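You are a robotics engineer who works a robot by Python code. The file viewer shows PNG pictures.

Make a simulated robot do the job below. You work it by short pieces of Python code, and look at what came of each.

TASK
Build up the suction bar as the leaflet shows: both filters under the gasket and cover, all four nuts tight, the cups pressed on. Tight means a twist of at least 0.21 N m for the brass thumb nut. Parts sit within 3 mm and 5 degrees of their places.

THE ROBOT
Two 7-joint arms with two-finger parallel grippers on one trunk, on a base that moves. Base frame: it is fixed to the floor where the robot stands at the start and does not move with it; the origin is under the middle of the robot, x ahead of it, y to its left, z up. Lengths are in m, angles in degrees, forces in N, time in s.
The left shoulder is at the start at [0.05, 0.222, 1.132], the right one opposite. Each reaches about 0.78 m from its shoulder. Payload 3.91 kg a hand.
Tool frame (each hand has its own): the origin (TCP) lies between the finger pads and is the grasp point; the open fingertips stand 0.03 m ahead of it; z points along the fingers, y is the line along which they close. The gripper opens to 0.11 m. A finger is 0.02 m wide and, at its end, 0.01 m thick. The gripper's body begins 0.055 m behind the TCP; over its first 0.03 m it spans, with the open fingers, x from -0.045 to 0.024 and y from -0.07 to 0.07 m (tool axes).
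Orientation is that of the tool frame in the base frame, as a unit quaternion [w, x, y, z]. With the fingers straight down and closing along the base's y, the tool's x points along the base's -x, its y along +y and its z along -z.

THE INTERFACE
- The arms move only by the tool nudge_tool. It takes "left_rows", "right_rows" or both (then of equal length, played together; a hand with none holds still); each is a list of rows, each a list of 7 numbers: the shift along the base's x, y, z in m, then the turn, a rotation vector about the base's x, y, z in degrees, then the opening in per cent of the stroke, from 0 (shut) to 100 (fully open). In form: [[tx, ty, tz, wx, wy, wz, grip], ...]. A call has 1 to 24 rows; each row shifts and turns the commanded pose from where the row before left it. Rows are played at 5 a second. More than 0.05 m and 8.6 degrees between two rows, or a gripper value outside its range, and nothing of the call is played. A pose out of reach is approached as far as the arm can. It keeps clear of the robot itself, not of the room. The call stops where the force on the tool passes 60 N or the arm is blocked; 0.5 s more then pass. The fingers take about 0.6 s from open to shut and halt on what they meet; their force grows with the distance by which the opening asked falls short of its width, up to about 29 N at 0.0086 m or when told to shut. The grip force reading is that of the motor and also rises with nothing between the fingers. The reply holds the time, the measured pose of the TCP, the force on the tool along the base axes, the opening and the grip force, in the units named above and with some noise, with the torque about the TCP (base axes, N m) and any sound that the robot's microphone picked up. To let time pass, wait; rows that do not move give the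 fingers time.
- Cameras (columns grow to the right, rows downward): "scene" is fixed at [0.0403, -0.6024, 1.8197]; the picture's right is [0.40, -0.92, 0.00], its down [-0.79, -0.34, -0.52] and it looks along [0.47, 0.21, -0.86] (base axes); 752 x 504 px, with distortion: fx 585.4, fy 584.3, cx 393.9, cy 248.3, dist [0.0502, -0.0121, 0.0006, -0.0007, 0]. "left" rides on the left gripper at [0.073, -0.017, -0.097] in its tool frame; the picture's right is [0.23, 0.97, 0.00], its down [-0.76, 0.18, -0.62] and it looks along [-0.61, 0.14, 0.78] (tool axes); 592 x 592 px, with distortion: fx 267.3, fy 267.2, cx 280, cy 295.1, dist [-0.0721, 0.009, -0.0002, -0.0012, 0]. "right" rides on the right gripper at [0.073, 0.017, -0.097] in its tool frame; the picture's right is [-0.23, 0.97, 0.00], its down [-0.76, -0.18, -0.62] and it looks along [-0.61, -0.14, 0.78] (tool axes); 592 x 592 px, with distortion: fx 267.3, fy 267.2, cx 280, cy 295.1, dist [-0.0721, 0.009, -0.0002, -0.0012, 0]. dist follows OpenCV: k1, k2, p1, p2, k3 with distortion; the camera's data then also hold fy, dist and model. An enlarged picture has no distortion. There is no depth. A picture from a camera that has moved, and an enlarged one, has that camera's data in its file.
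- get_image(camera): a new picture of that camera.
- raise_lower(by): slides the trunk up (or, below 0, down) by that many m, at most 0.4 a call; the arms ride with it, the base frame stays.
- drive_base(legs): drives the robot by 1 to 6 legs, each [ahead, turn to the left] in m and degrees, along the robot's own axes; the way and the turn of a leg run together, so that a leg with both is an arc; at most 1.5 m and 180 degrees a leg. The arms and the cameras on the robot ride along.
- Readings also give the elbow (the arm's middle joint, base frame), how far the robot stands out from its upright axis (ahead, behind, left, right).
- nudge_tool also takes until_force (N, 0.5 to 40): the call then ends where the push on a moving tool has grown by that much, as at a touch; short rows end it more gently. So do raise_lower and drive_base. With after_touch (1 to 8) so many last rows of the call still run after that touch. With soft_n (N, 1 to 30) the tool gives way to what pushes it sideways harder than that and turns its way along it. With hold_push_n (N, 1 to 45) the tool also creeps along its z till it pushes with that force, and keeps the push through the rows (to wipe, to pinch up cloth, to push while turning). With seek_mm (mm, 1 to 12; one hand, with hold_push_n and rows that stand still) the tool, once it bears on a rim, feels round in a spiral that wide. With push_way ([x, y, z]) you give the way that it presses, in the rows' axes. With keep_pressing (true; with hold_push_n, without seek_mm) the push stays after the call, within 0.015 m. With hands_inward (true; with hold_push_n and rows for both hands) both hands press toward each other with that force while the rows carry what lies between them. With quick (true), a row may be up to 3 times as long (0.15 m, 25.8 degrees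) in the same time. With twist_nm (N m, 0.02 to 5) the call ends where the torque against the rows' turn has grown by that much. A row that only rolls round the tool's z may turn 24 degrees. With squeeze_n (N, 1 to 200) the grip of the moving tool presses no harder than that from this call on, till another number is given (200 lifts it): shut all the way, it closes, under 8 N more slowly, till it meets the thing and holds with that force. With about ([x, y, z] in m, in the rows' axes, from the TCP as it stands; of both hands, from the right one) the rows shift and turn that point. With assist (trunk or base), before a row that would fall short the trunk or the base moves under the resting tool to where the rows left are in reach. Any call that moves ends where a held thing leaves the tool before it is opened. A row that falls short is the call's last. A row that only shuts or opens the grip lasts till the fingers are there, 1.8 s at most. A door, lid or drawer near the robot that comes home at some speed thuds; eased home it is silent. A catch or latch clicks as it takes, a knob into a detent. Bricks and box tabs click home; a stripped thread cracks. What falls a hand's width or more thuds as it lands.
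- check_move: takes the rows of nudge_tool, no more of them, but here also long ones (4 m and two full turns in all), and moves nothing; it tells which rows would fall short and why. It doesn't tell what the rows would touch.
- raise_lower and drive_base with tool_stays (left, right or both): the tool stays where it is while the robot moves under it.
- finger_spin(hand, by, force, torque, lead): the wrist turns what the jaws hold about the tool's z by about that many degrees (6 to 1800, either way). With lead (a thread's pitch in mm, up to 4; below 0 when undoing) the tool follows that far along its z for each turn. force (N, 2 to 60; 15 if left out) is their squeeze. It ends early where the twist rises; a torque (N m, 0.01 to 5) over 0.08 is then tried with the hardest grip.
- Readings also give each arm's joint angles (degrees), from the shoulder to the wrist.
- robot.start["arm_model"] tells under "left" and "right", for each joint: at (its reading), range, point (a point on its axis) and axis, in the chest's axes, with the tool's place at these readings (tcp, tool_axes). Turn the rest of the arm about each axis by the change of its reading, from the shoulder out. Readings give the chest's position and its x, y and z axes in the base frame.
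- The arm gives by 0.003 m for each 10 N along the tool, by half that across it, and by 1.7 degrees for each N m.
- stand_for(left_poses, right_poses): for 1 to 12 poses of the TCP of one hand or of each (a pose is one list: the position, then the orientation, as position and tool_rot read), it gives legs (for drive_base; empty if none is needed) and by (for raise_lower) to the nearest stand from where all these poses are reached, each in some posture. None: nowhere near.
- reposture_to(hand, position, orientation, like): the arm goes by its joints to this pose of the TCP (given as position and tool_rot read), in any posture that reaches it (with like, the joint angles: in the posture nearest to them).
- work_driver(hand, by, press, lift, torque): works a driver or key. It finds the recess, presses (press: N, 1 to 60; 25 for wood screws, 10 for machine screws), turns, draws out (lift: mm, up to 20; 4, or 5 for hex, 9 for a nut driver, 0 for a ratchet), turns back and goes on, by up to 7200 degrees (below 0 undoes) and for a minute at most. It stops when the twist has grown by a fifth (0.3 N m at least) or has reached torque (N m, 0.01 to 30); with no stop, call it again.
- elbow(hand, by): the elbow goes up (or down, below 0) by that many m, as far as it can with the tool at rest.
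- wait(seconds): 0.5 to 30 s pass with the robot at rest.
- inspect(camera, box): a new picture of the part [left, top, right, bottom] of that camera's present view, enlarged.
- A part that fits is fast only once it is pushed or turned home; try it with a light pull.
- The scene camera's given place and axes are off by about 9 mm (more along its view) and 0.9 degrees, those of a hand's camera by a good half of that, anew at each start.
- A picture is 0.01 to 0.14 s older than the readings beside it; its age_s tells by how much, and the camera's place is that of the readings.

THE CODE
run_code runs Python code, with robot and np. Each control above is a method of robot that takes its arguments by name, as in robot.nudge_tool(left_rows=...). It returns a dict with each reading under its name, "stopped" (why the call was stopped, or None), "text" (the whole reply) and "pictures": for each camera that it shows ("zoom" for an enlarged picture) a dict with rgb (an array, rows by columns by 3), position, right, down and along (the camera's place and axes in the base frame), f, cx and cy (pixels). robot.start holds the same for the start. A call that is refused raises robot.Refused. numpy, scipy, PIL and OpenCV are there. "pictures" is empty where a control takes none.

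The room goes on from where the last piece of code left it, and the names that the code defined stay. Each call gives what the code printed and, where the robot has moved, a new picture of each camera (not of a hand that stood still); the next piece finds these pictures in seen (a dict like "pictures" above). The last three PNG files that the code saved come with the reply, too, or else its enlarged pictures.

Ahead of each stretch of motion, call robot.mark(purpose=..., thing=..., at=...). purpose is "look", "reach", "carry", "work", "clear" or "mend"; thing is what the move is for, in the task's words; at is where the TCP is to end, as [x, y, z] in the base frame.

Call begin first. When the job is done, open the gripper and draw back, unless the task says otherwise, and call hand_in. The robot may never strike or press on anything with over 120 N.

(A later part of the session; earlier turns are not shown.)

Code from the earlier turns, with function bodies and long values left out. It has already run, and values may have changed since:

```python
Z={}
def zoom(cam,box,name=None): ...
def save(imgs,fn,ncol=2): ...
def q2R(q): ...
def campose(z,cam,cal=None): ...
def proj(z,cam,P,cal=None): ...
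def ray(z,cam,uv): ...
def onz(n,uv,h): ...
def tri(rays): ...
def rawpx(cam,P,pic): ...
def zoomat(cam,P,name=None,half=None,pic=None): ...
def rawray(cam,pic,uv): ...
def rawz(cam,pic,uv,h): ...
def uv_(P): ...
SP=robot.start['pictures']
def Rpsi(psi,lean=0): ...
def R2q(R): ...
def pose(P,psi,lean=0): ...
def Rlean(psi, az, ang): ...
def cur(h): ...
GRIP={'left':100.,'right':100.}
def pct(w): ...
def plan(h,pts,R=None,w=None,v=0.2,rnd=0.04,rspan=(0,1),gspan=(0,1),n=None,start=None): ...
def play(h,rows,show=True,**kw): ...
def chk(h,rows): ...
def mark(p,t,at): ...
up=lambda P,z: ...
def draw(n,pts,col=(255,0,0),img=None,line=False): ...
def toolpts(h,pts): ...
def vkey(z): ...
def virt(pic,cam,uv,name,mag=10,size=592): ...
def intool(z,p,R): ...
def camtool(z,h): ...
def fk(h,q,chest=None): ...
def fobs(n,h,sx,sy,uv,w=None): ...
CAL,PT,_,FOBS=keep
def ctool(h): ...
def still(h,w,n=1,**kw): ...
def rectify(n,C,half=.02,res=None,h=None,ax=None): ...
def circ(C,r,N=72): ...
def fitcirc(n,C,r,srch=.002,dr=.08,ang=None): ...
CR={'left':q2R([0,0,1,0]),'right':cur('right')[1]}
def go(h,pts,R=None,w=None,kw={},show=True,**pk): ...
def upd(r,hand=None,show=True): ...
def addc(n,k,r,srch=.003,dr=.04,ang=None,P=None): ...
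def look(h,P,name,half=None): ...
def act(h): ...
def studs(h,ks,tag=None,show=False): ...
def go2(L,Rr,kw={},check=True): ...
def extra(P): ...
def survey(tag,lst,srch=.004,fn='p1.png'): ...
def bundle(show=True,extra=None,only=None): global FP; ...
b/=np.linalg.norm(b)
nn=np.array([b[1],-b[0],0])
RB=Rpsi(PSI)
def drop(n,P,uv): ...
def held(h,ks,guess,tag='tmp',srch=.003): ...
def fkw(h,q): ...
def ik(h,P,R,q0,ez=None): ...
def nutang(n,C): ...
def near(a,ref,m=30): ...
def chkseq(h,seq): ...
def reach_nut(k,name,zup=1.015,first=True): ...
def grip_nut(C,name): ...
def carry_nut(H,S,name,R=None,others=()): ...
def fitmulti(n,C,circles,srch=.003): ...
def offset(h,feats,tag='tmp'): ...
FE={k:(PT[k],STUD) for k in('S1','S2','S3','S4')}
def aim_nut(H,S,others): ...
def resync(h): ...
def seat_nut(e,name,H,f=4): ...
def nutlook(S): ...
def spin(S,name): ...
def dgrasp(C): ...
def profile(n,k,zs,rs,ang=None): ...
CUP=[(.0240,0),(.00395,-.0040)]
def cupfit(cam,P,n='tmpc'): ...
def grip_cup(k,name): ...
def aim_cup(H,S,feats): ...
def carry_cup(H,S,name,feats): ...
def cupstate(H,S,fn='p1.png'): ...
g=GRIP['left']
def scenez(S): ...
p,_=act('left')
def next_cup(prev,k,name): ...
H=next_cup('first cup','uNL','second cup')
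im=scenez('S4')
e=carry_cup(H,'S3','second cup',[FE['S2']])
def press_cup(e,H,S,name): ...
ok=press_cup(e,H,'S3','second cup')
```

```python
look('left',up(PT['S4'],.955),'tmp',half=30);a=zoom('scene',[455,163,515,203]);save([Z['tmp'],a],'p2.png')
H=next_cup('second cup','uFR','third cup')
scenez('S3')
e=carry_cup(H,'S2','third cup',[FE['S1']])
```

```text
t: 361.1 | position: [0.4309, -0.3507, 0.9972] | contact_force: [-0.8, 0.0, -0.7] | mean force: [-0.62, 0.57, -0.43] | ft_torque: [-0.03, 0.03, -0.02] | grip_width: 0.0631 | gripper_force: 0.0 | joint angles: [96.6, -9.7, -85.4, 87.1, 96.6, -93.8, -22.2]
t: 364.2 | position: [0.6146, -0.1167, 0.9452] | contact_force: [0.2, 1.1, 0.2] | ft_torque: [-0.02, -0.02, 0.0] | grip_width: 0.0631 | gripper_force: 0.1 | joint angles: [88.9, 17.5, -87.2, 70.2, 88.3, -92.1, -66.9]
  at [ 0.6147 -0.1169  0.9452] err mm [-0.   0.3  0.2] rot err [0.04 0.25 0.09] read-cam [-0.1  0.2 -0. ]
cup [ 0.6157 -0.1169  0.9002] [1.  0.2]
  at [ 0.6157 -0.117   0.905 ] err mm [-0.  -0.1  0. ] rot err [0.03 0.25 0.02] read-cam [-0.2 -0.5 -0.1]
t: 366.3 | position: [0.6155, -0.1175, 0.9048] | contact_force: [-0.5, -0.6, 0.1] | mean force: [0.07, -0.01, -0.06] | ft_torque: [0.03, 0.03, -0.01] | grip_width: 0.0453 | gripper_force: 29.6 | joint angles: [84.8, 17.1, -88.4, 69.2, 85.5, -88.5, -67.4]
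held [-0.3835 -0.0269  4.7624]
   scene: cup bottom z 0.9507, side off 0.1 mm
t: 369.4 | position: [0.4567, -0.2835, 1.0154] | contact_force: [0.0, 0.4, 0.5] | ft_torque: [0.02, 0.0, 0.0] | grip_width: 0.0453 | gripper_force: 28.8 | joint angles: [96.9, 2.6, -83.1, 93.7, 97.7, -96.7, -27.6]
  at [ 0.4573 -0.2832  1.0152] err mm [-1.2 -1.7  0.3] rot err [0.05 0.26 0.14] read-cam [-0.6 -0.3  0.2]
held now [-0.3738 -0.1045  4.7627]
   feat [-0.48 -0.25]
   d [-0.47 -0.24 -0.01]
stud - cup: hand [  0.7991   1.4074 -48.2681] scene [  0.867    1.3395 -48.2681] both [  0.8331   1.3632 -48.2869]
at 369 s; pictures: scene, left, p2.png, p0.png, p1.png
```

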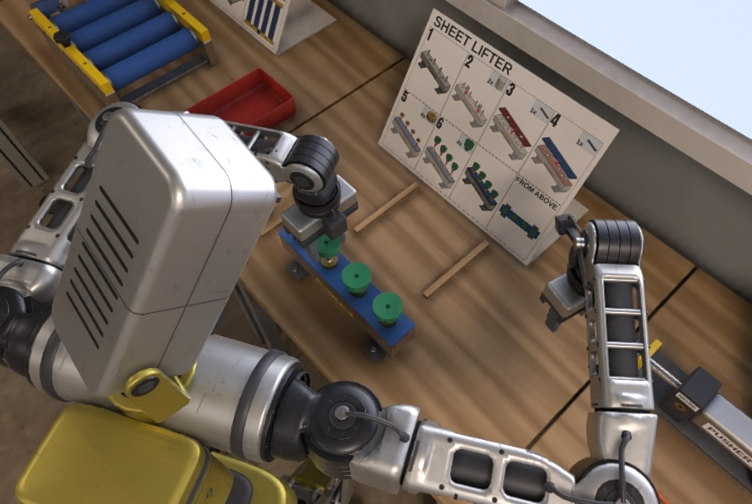

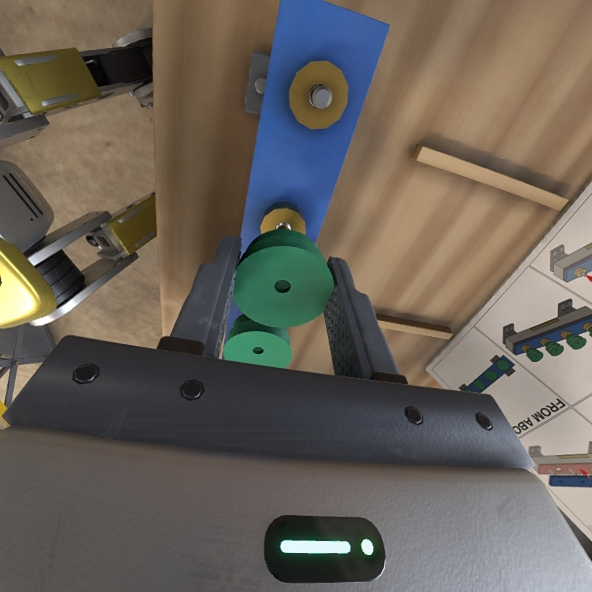

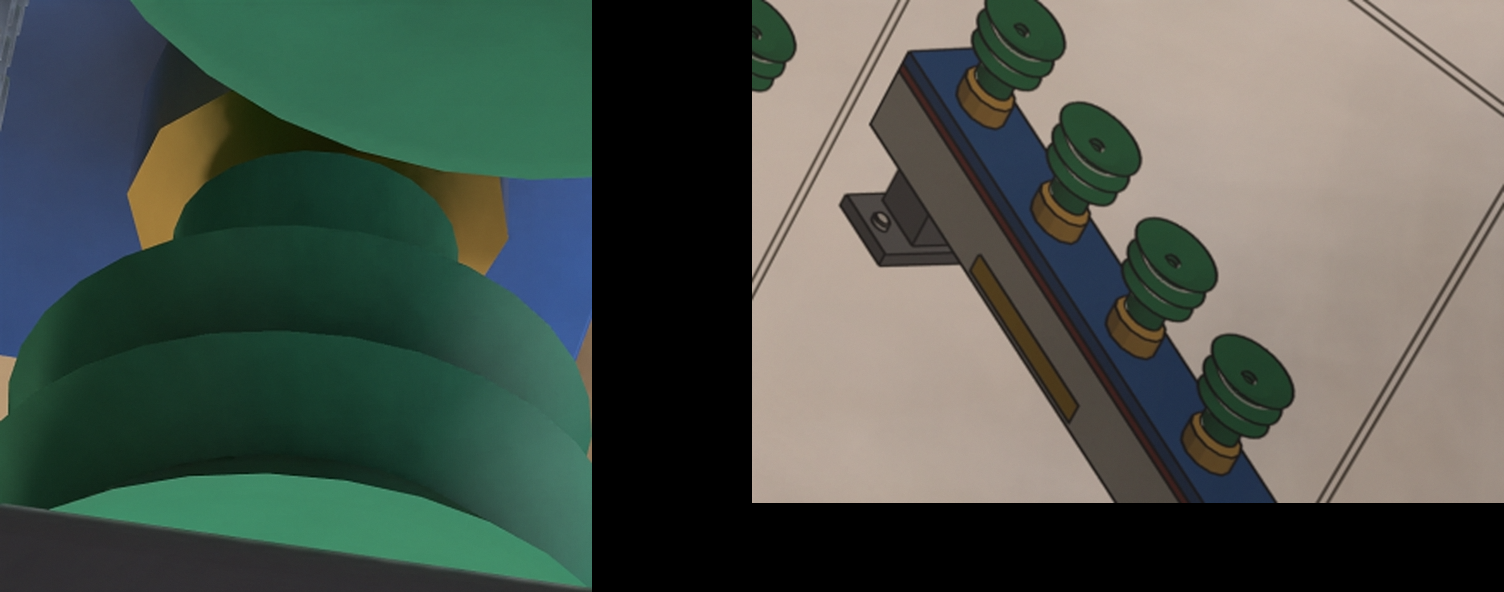

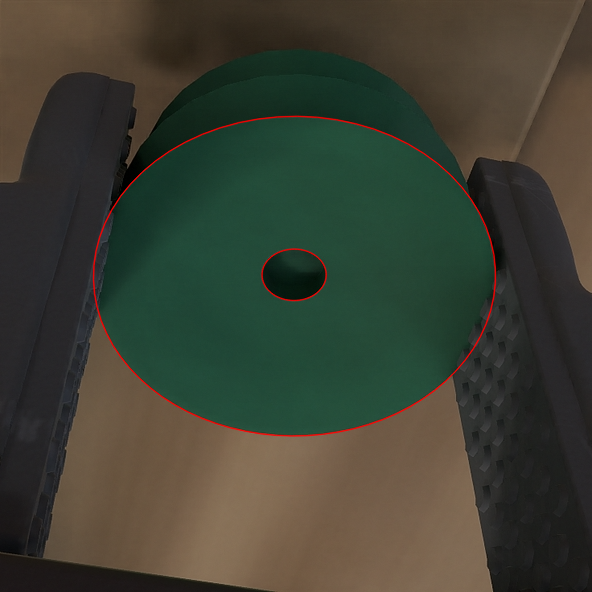

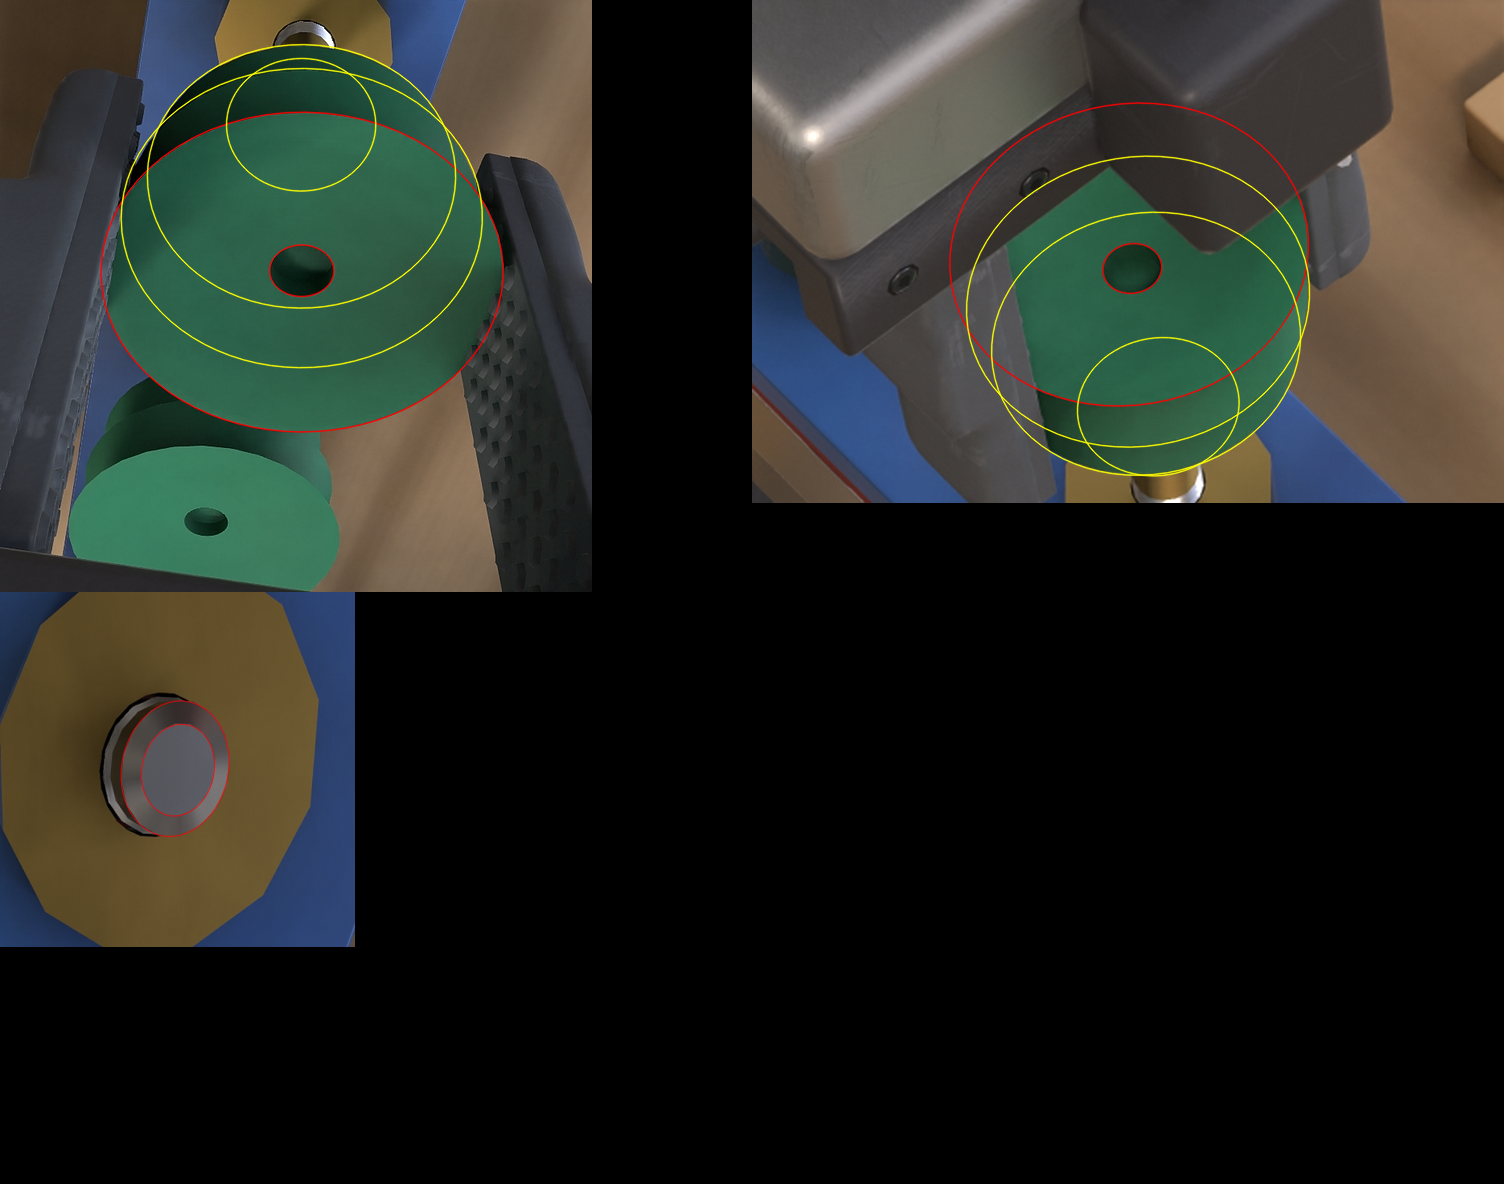

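```python
ok=press_cup(e,H,'S2','third cup');print(ok)
if ok:
    H=next_cup('third cup','uNR','fourth cup')
    scenez('S2')
    e=carry_cup(H,'S1','fourth cup',[(up(PT['S2'],.9908),CUP)])
```

```text
t: 372.2 | position: [0.4591, -0.2812, 0.9944] | contact_force: [-0.8, -0.3, 0.2] | ft_torque: [-0.08, -0.01, -0.02] | grip_width: 0.0453 | gripper_force: 28.7 | joint angles: [94.8, 3.1, -84.6, 94.6, 95.5, -95.3, -27.5] | heard: snap | stopped in row 12 (left hand): the force on the tool changed by as much as was asked; the commanded pose now lies on the row's line, as far along as the tool got
STOPPED stopped in row 12 (left hand): the force on the tool changed by as much as was asked; the commanded pose now lies on the row's line, as far along as the tool got
  at [ 0.4587 -0.2813  0.9953] err mm [0.7 0.7 8.4] rot err [0.   0.33 0.13] read-cam [ 0.4  0.1 -0.9]
held now [-0.3759 -0.0834  4.7627] cup bottom z 0.9505 xy off [0.2 0.2]
t: 373.0 | position: [0.4591, -0.2811, 0.9944] | contact_force: [1.7, -2.1, -3.8] | mean force: [1.44, -2.65, -4.14] | ft_torque: [-0.08, -0.06, 0.0] | grip_width: 0.0453 | gripper_force: 28.8 | joint angles: [94.8, 3.2, -84.6, 94.8, 95.5, -95.2, -27.5]
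   scene: cup bottom z 0.9508, side off 0.1 mm
True
t: 374.0 | position: [0.4592, -0.2811, 0.9944] | contact_force: [-0.1, 1.1, 0.0] | mean force: [0.33, 0.07, 0.39] | ft_torque: [-0.03, 0.0, 0.01] | grip_width: 0.0636 | gripper_force: 0.1 | joint angles: [94.7, 3.1, -84.6, 94.7, 95.4, -95.2, -27.5]
t: 376.5 | position: [0.5404, -0.0848, 0.9461] | contact_force: [-0.9, 0.2, -0.1] | ft_torque: [-0.01, 0.01, -0.02] | grip_width: 0.0636 | gripper_force: 0.0 | joint angles: [87.4, 32.0, -85.7, 95.2, 88.2, -93.3, -56.5]
  at [ 0.5407 -0.0852  0.9461] err mm [-0.5  0.8  1.1] rot err [0.09 0.16 0.02] read-cam [-0.3  0.4 -0. ]
cup [ 0.5415 -0.0851  0.9002] [0.3 1. ]
  at [ 0.5428 -0.0852  0.9053] err mm [ 1.3 -0.1  0.3] rot err [0.04 0.24 0.  ] read-cam [-0.2 -0.6 -0.4]
t: 378.5 | position: [0.5426, -0.0857, 0.905] | contact_force: [-0.1, 0.3, -0.4] | mean force: [-0.11, 0.21, 0.11] | ft_torque: [0.0, 0.0, 0.02] | grip_width: 0.0453 | gripper_force: 28.6 | joint angles: [83.2, 31.9, -87.5, 94.5, 84.3, -89.5, -57.1]
held [-0.1146 -0.2312  5.1619]
   scene: cup bottom z 0.9507, side off 0.1 mm
t: 380.9 | position: [0.4867, -0.2123, 1.0145] | contact_force: [-0.3, -0.1, 0.0] | ft_torque: [0.0, -0.01, 0.02] | grip_width: 0.0453 | gripper_force: 29.1 | joint angles: [95.2, 14.4, -82.2, 97.4, 96.5, -98.4, -35.7]
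  at [ 0.4867 -0.2124  1.0146] err mm [-1.1  0.3 -0.8] rot err [-0.05  0.19  0.03] read-cam [ 0.   0.1 -0.1]
held now [-0.1013 -0.2258  5.1619]
   feat [0.44 0.15]
   d [ 0.41  0.07 -0.06]
stud - cup: hand [  1.5503  -0.2295 -47.2818] scene [  2.7011   1.2993 -47.2818] both [  1.8225   0.714  -45.9324]
at 381 s; pictures: scene, left, p3.png, p0.png, p1.png
```

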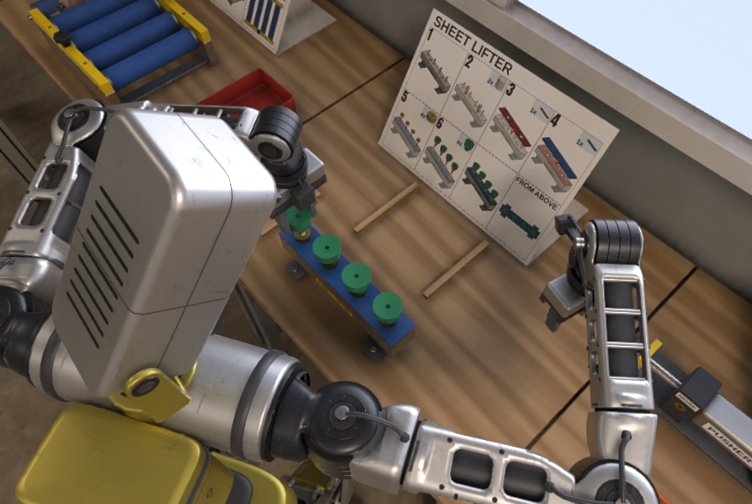

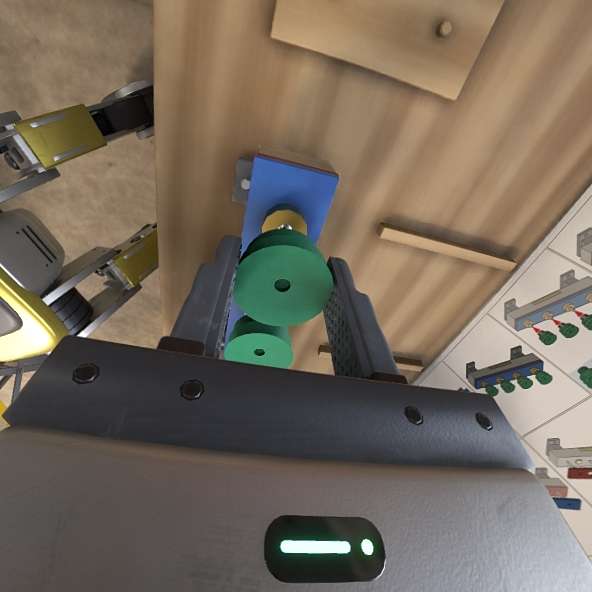

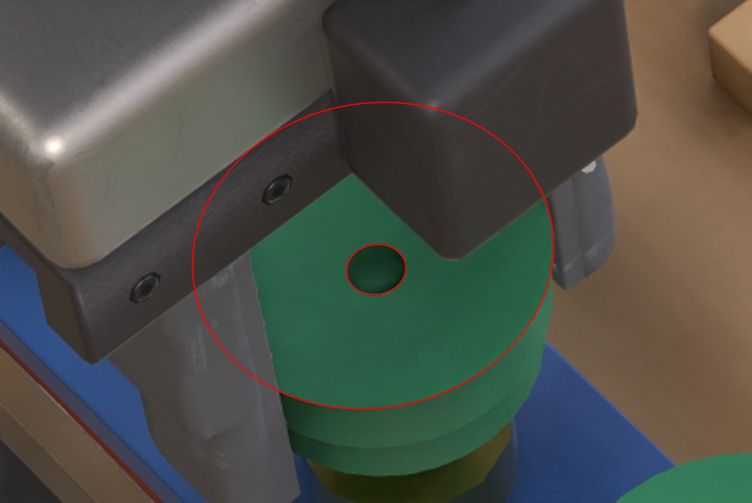

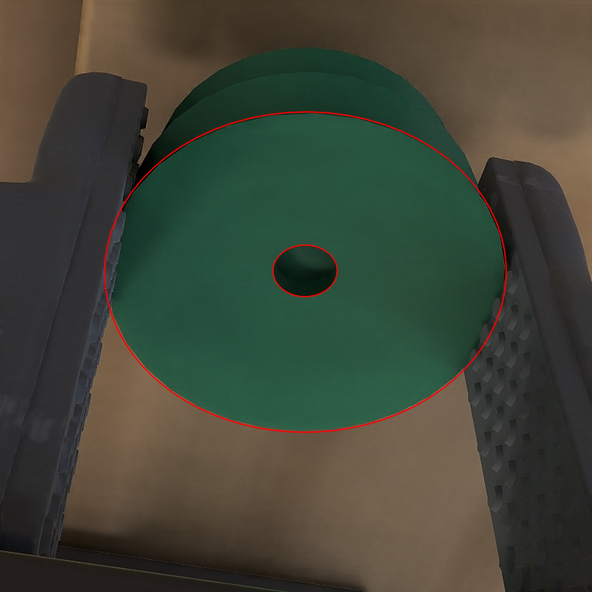

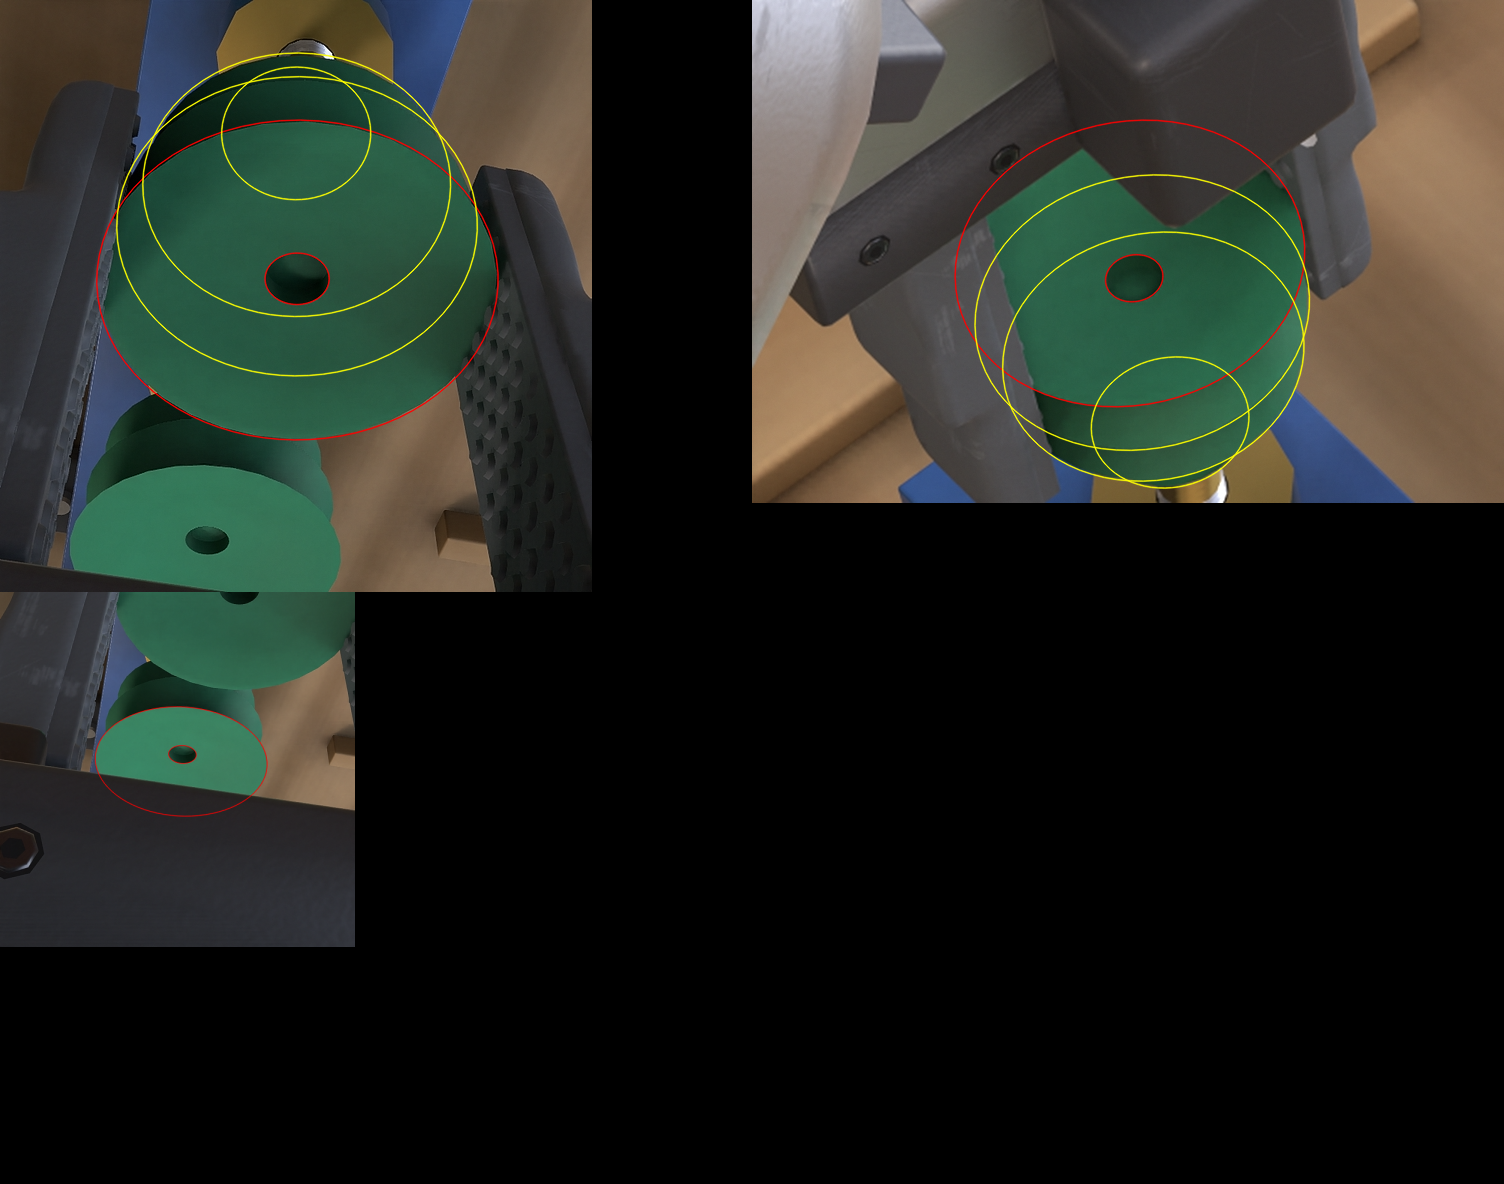

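```python
ok=press_cup(np.array([.00185,.0006,-.0462]),H,'S1','fourth cup');print(ok)
```

```text
t: 383.8 | position: [0.4886, -0.2114, 0.9965] | contact_force: [-4.0, 1.7, 0.8] | ft_torque: [0.01, -0.09, -0.01] | grip_width: 0.0453 | gripper_force: 29.0 | joint angles: [93.3, 14.6, -83.3, 97.6, 94.5, -97.1, -36.1] | heard: snap | stopped in row 12 (left hand): the force on the tool changed by as much as was asked; the commanded pose now lies on the row's line, as far along as the tool got
STOPPED stopped in row 12 (left hand): the force on the tool changed by as much as was asked; the commanded pose now lies on the row's line, as far along as the tool got
  at [ 0.4889 -0.2116  0.997 ] err mm [0.6 0.3 8.6] rot err [-0.01  0.24  0.03] read-cam [-0.3  0.2 -0.5]
held now [-0.1053 -0.2351  5.1619] cup bottom z 0.9518 xy off [1.1 1.1]
t: 384.8 | position: [0.4886, -0.2114, 0.9965] | contact_force: [-0.9, 2.7, -4.2] | mean force: [-1.38, 2.23, -4.09] | ft_torque: [-0.03, -0.04, -0.04] | grip_width: 0.0453 | gripper_force: 28.8 | joint angles: [93.4, 14.5, -83.3, 97.7, 94.5, -97.2, -36.0]
   scene: cup bottom z 0.9506, side off 0.0 mm
True
at 385 s; pictures: scene, left, p3.png
```

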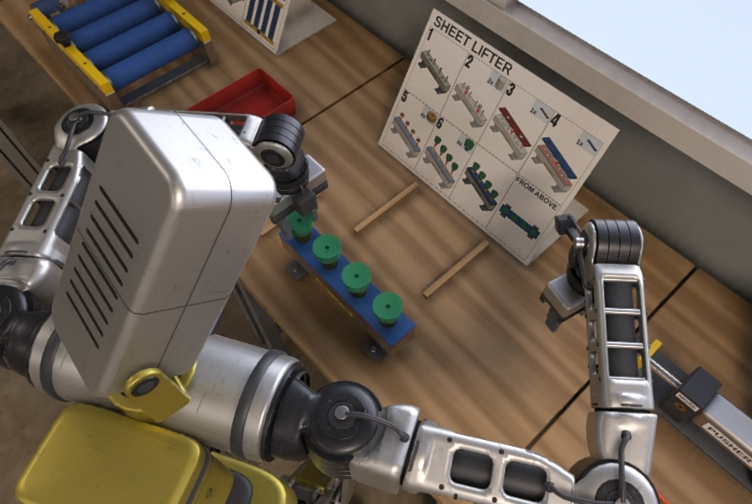

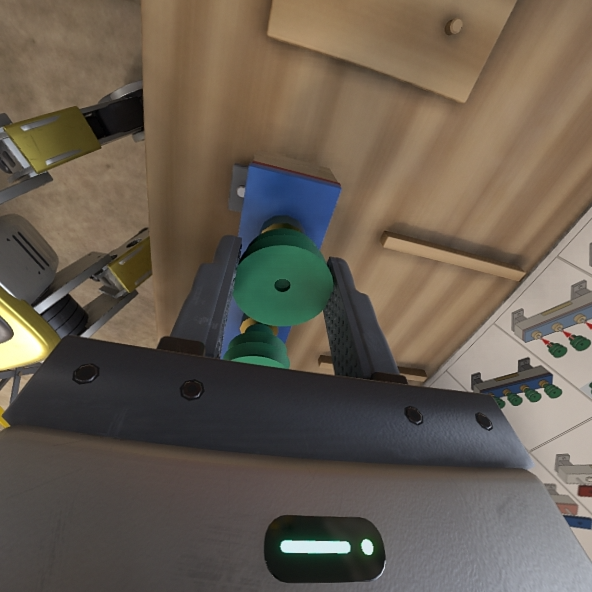

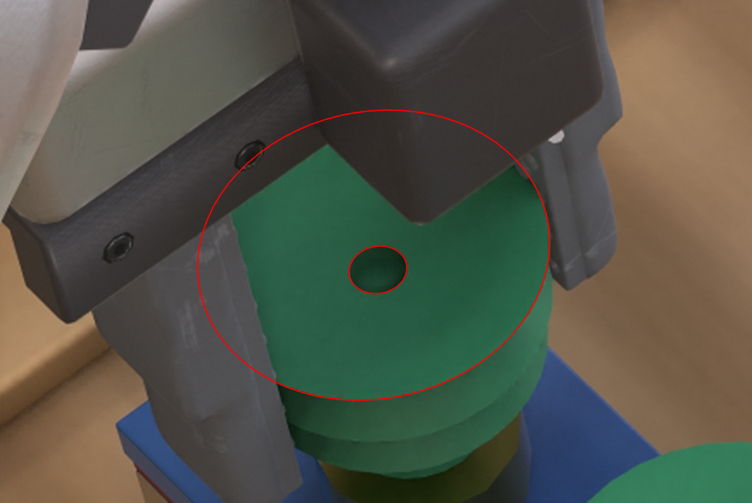

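```python
p,_=act('left');t=up(p+.16*b-.03*nn,1.07);way=[up(p,1.06),t]
txt=robot.check_move(left_rows=plan('left',way,None,v=.2,rnd=.03,start=(p,CR['left'])))['text'];assert txt.startswith('every'),txt
mark('clear','fourth cup',t);still('left',.065);go('left',way,w=.11,v=.2,rnd=.03)
for S in ('S1','S2','S3','S4'): scenez(S)
a=zoom('scene',[250,205,460,365]);look('left',up(PT['S1'],.95),'tmp',half=55)
s0=SP['scene']['rgb'];s1=robot.get_image(camera='scene')['pictures']['scene']['rgb']
save([a,Z['tmp'],s0,s1],'p1.png')
```

```text
t: 385.8 | position: [0.4886, -0.2114, 0.9966] | contact_force: [-0.2, 0.3, 0.3] | mean force: [-0.01, 0.13, -0.23] | ft_torque: [0.02, 0.01, 0.0] | grip_width: 0.0654 | gripper_force: 0.0 | joint angles: [93.3, 14.6, -83.2, 97.8, 94.5, -97.1, -36.0]
t: 387.9 | position: [0.5228, -0.052, 1.0709] | contact_force: [-0.4, -0.1, 1.2] | ft_torque: [0.0, -0.01, 0.0] | grip_width: 0.1099 | gripper_force: 0.0 | joint angles: [104.3, 37.1, -84.7, 95.5, 103.1, -102.5, -59.4]
  at [ 0.5226 -0.0517  1.0708] err mm [-1.   0.9  0.8] rot err [-0.15  0.05 -0.22] read-cam [ 0.2 -0.3  0.1]
   scene: cup bottom z 0.9506, side off 0.1 mm
   scene: cup bottom z 0.9507, side off 0.1 mm
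   scene: cup bottom z 0.9507, side off 0.1 mm
   scene: cup bottom z 0.9506, side off 0.1 mm
at 388 s; pictures: scene, left, p1.png
```

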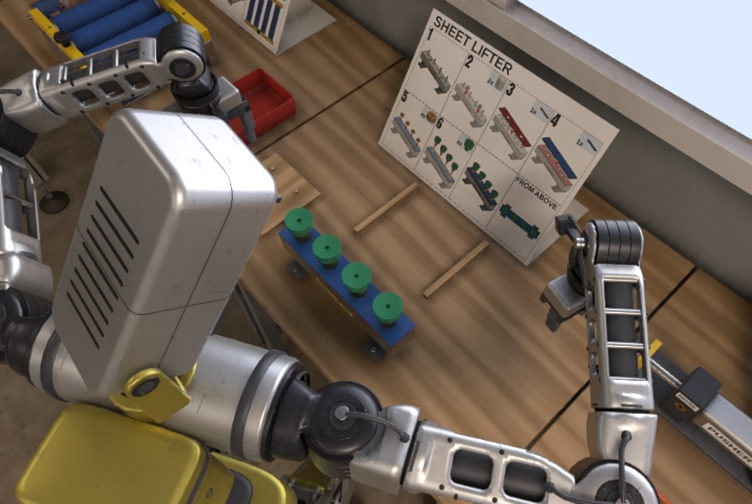

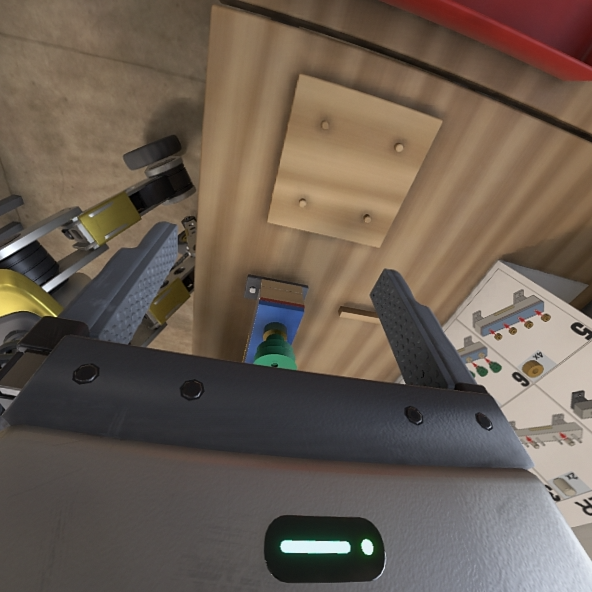

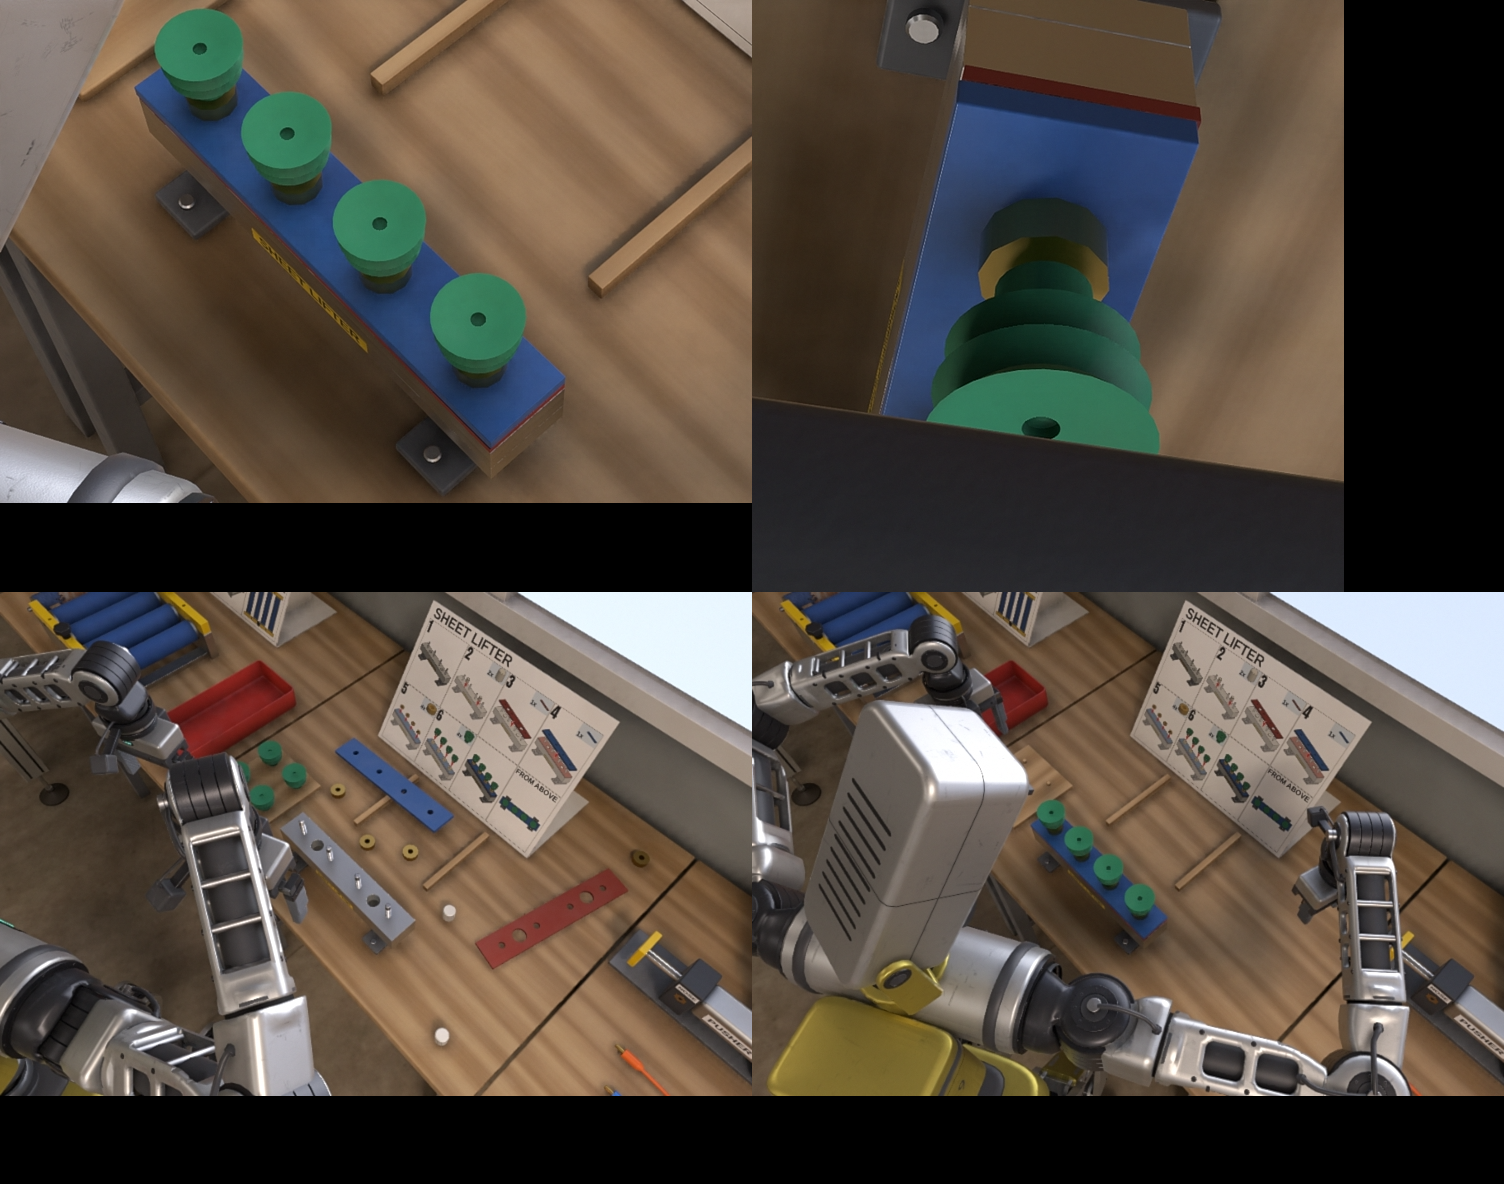

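Request:
hand_in()

```text
Handed in.
```

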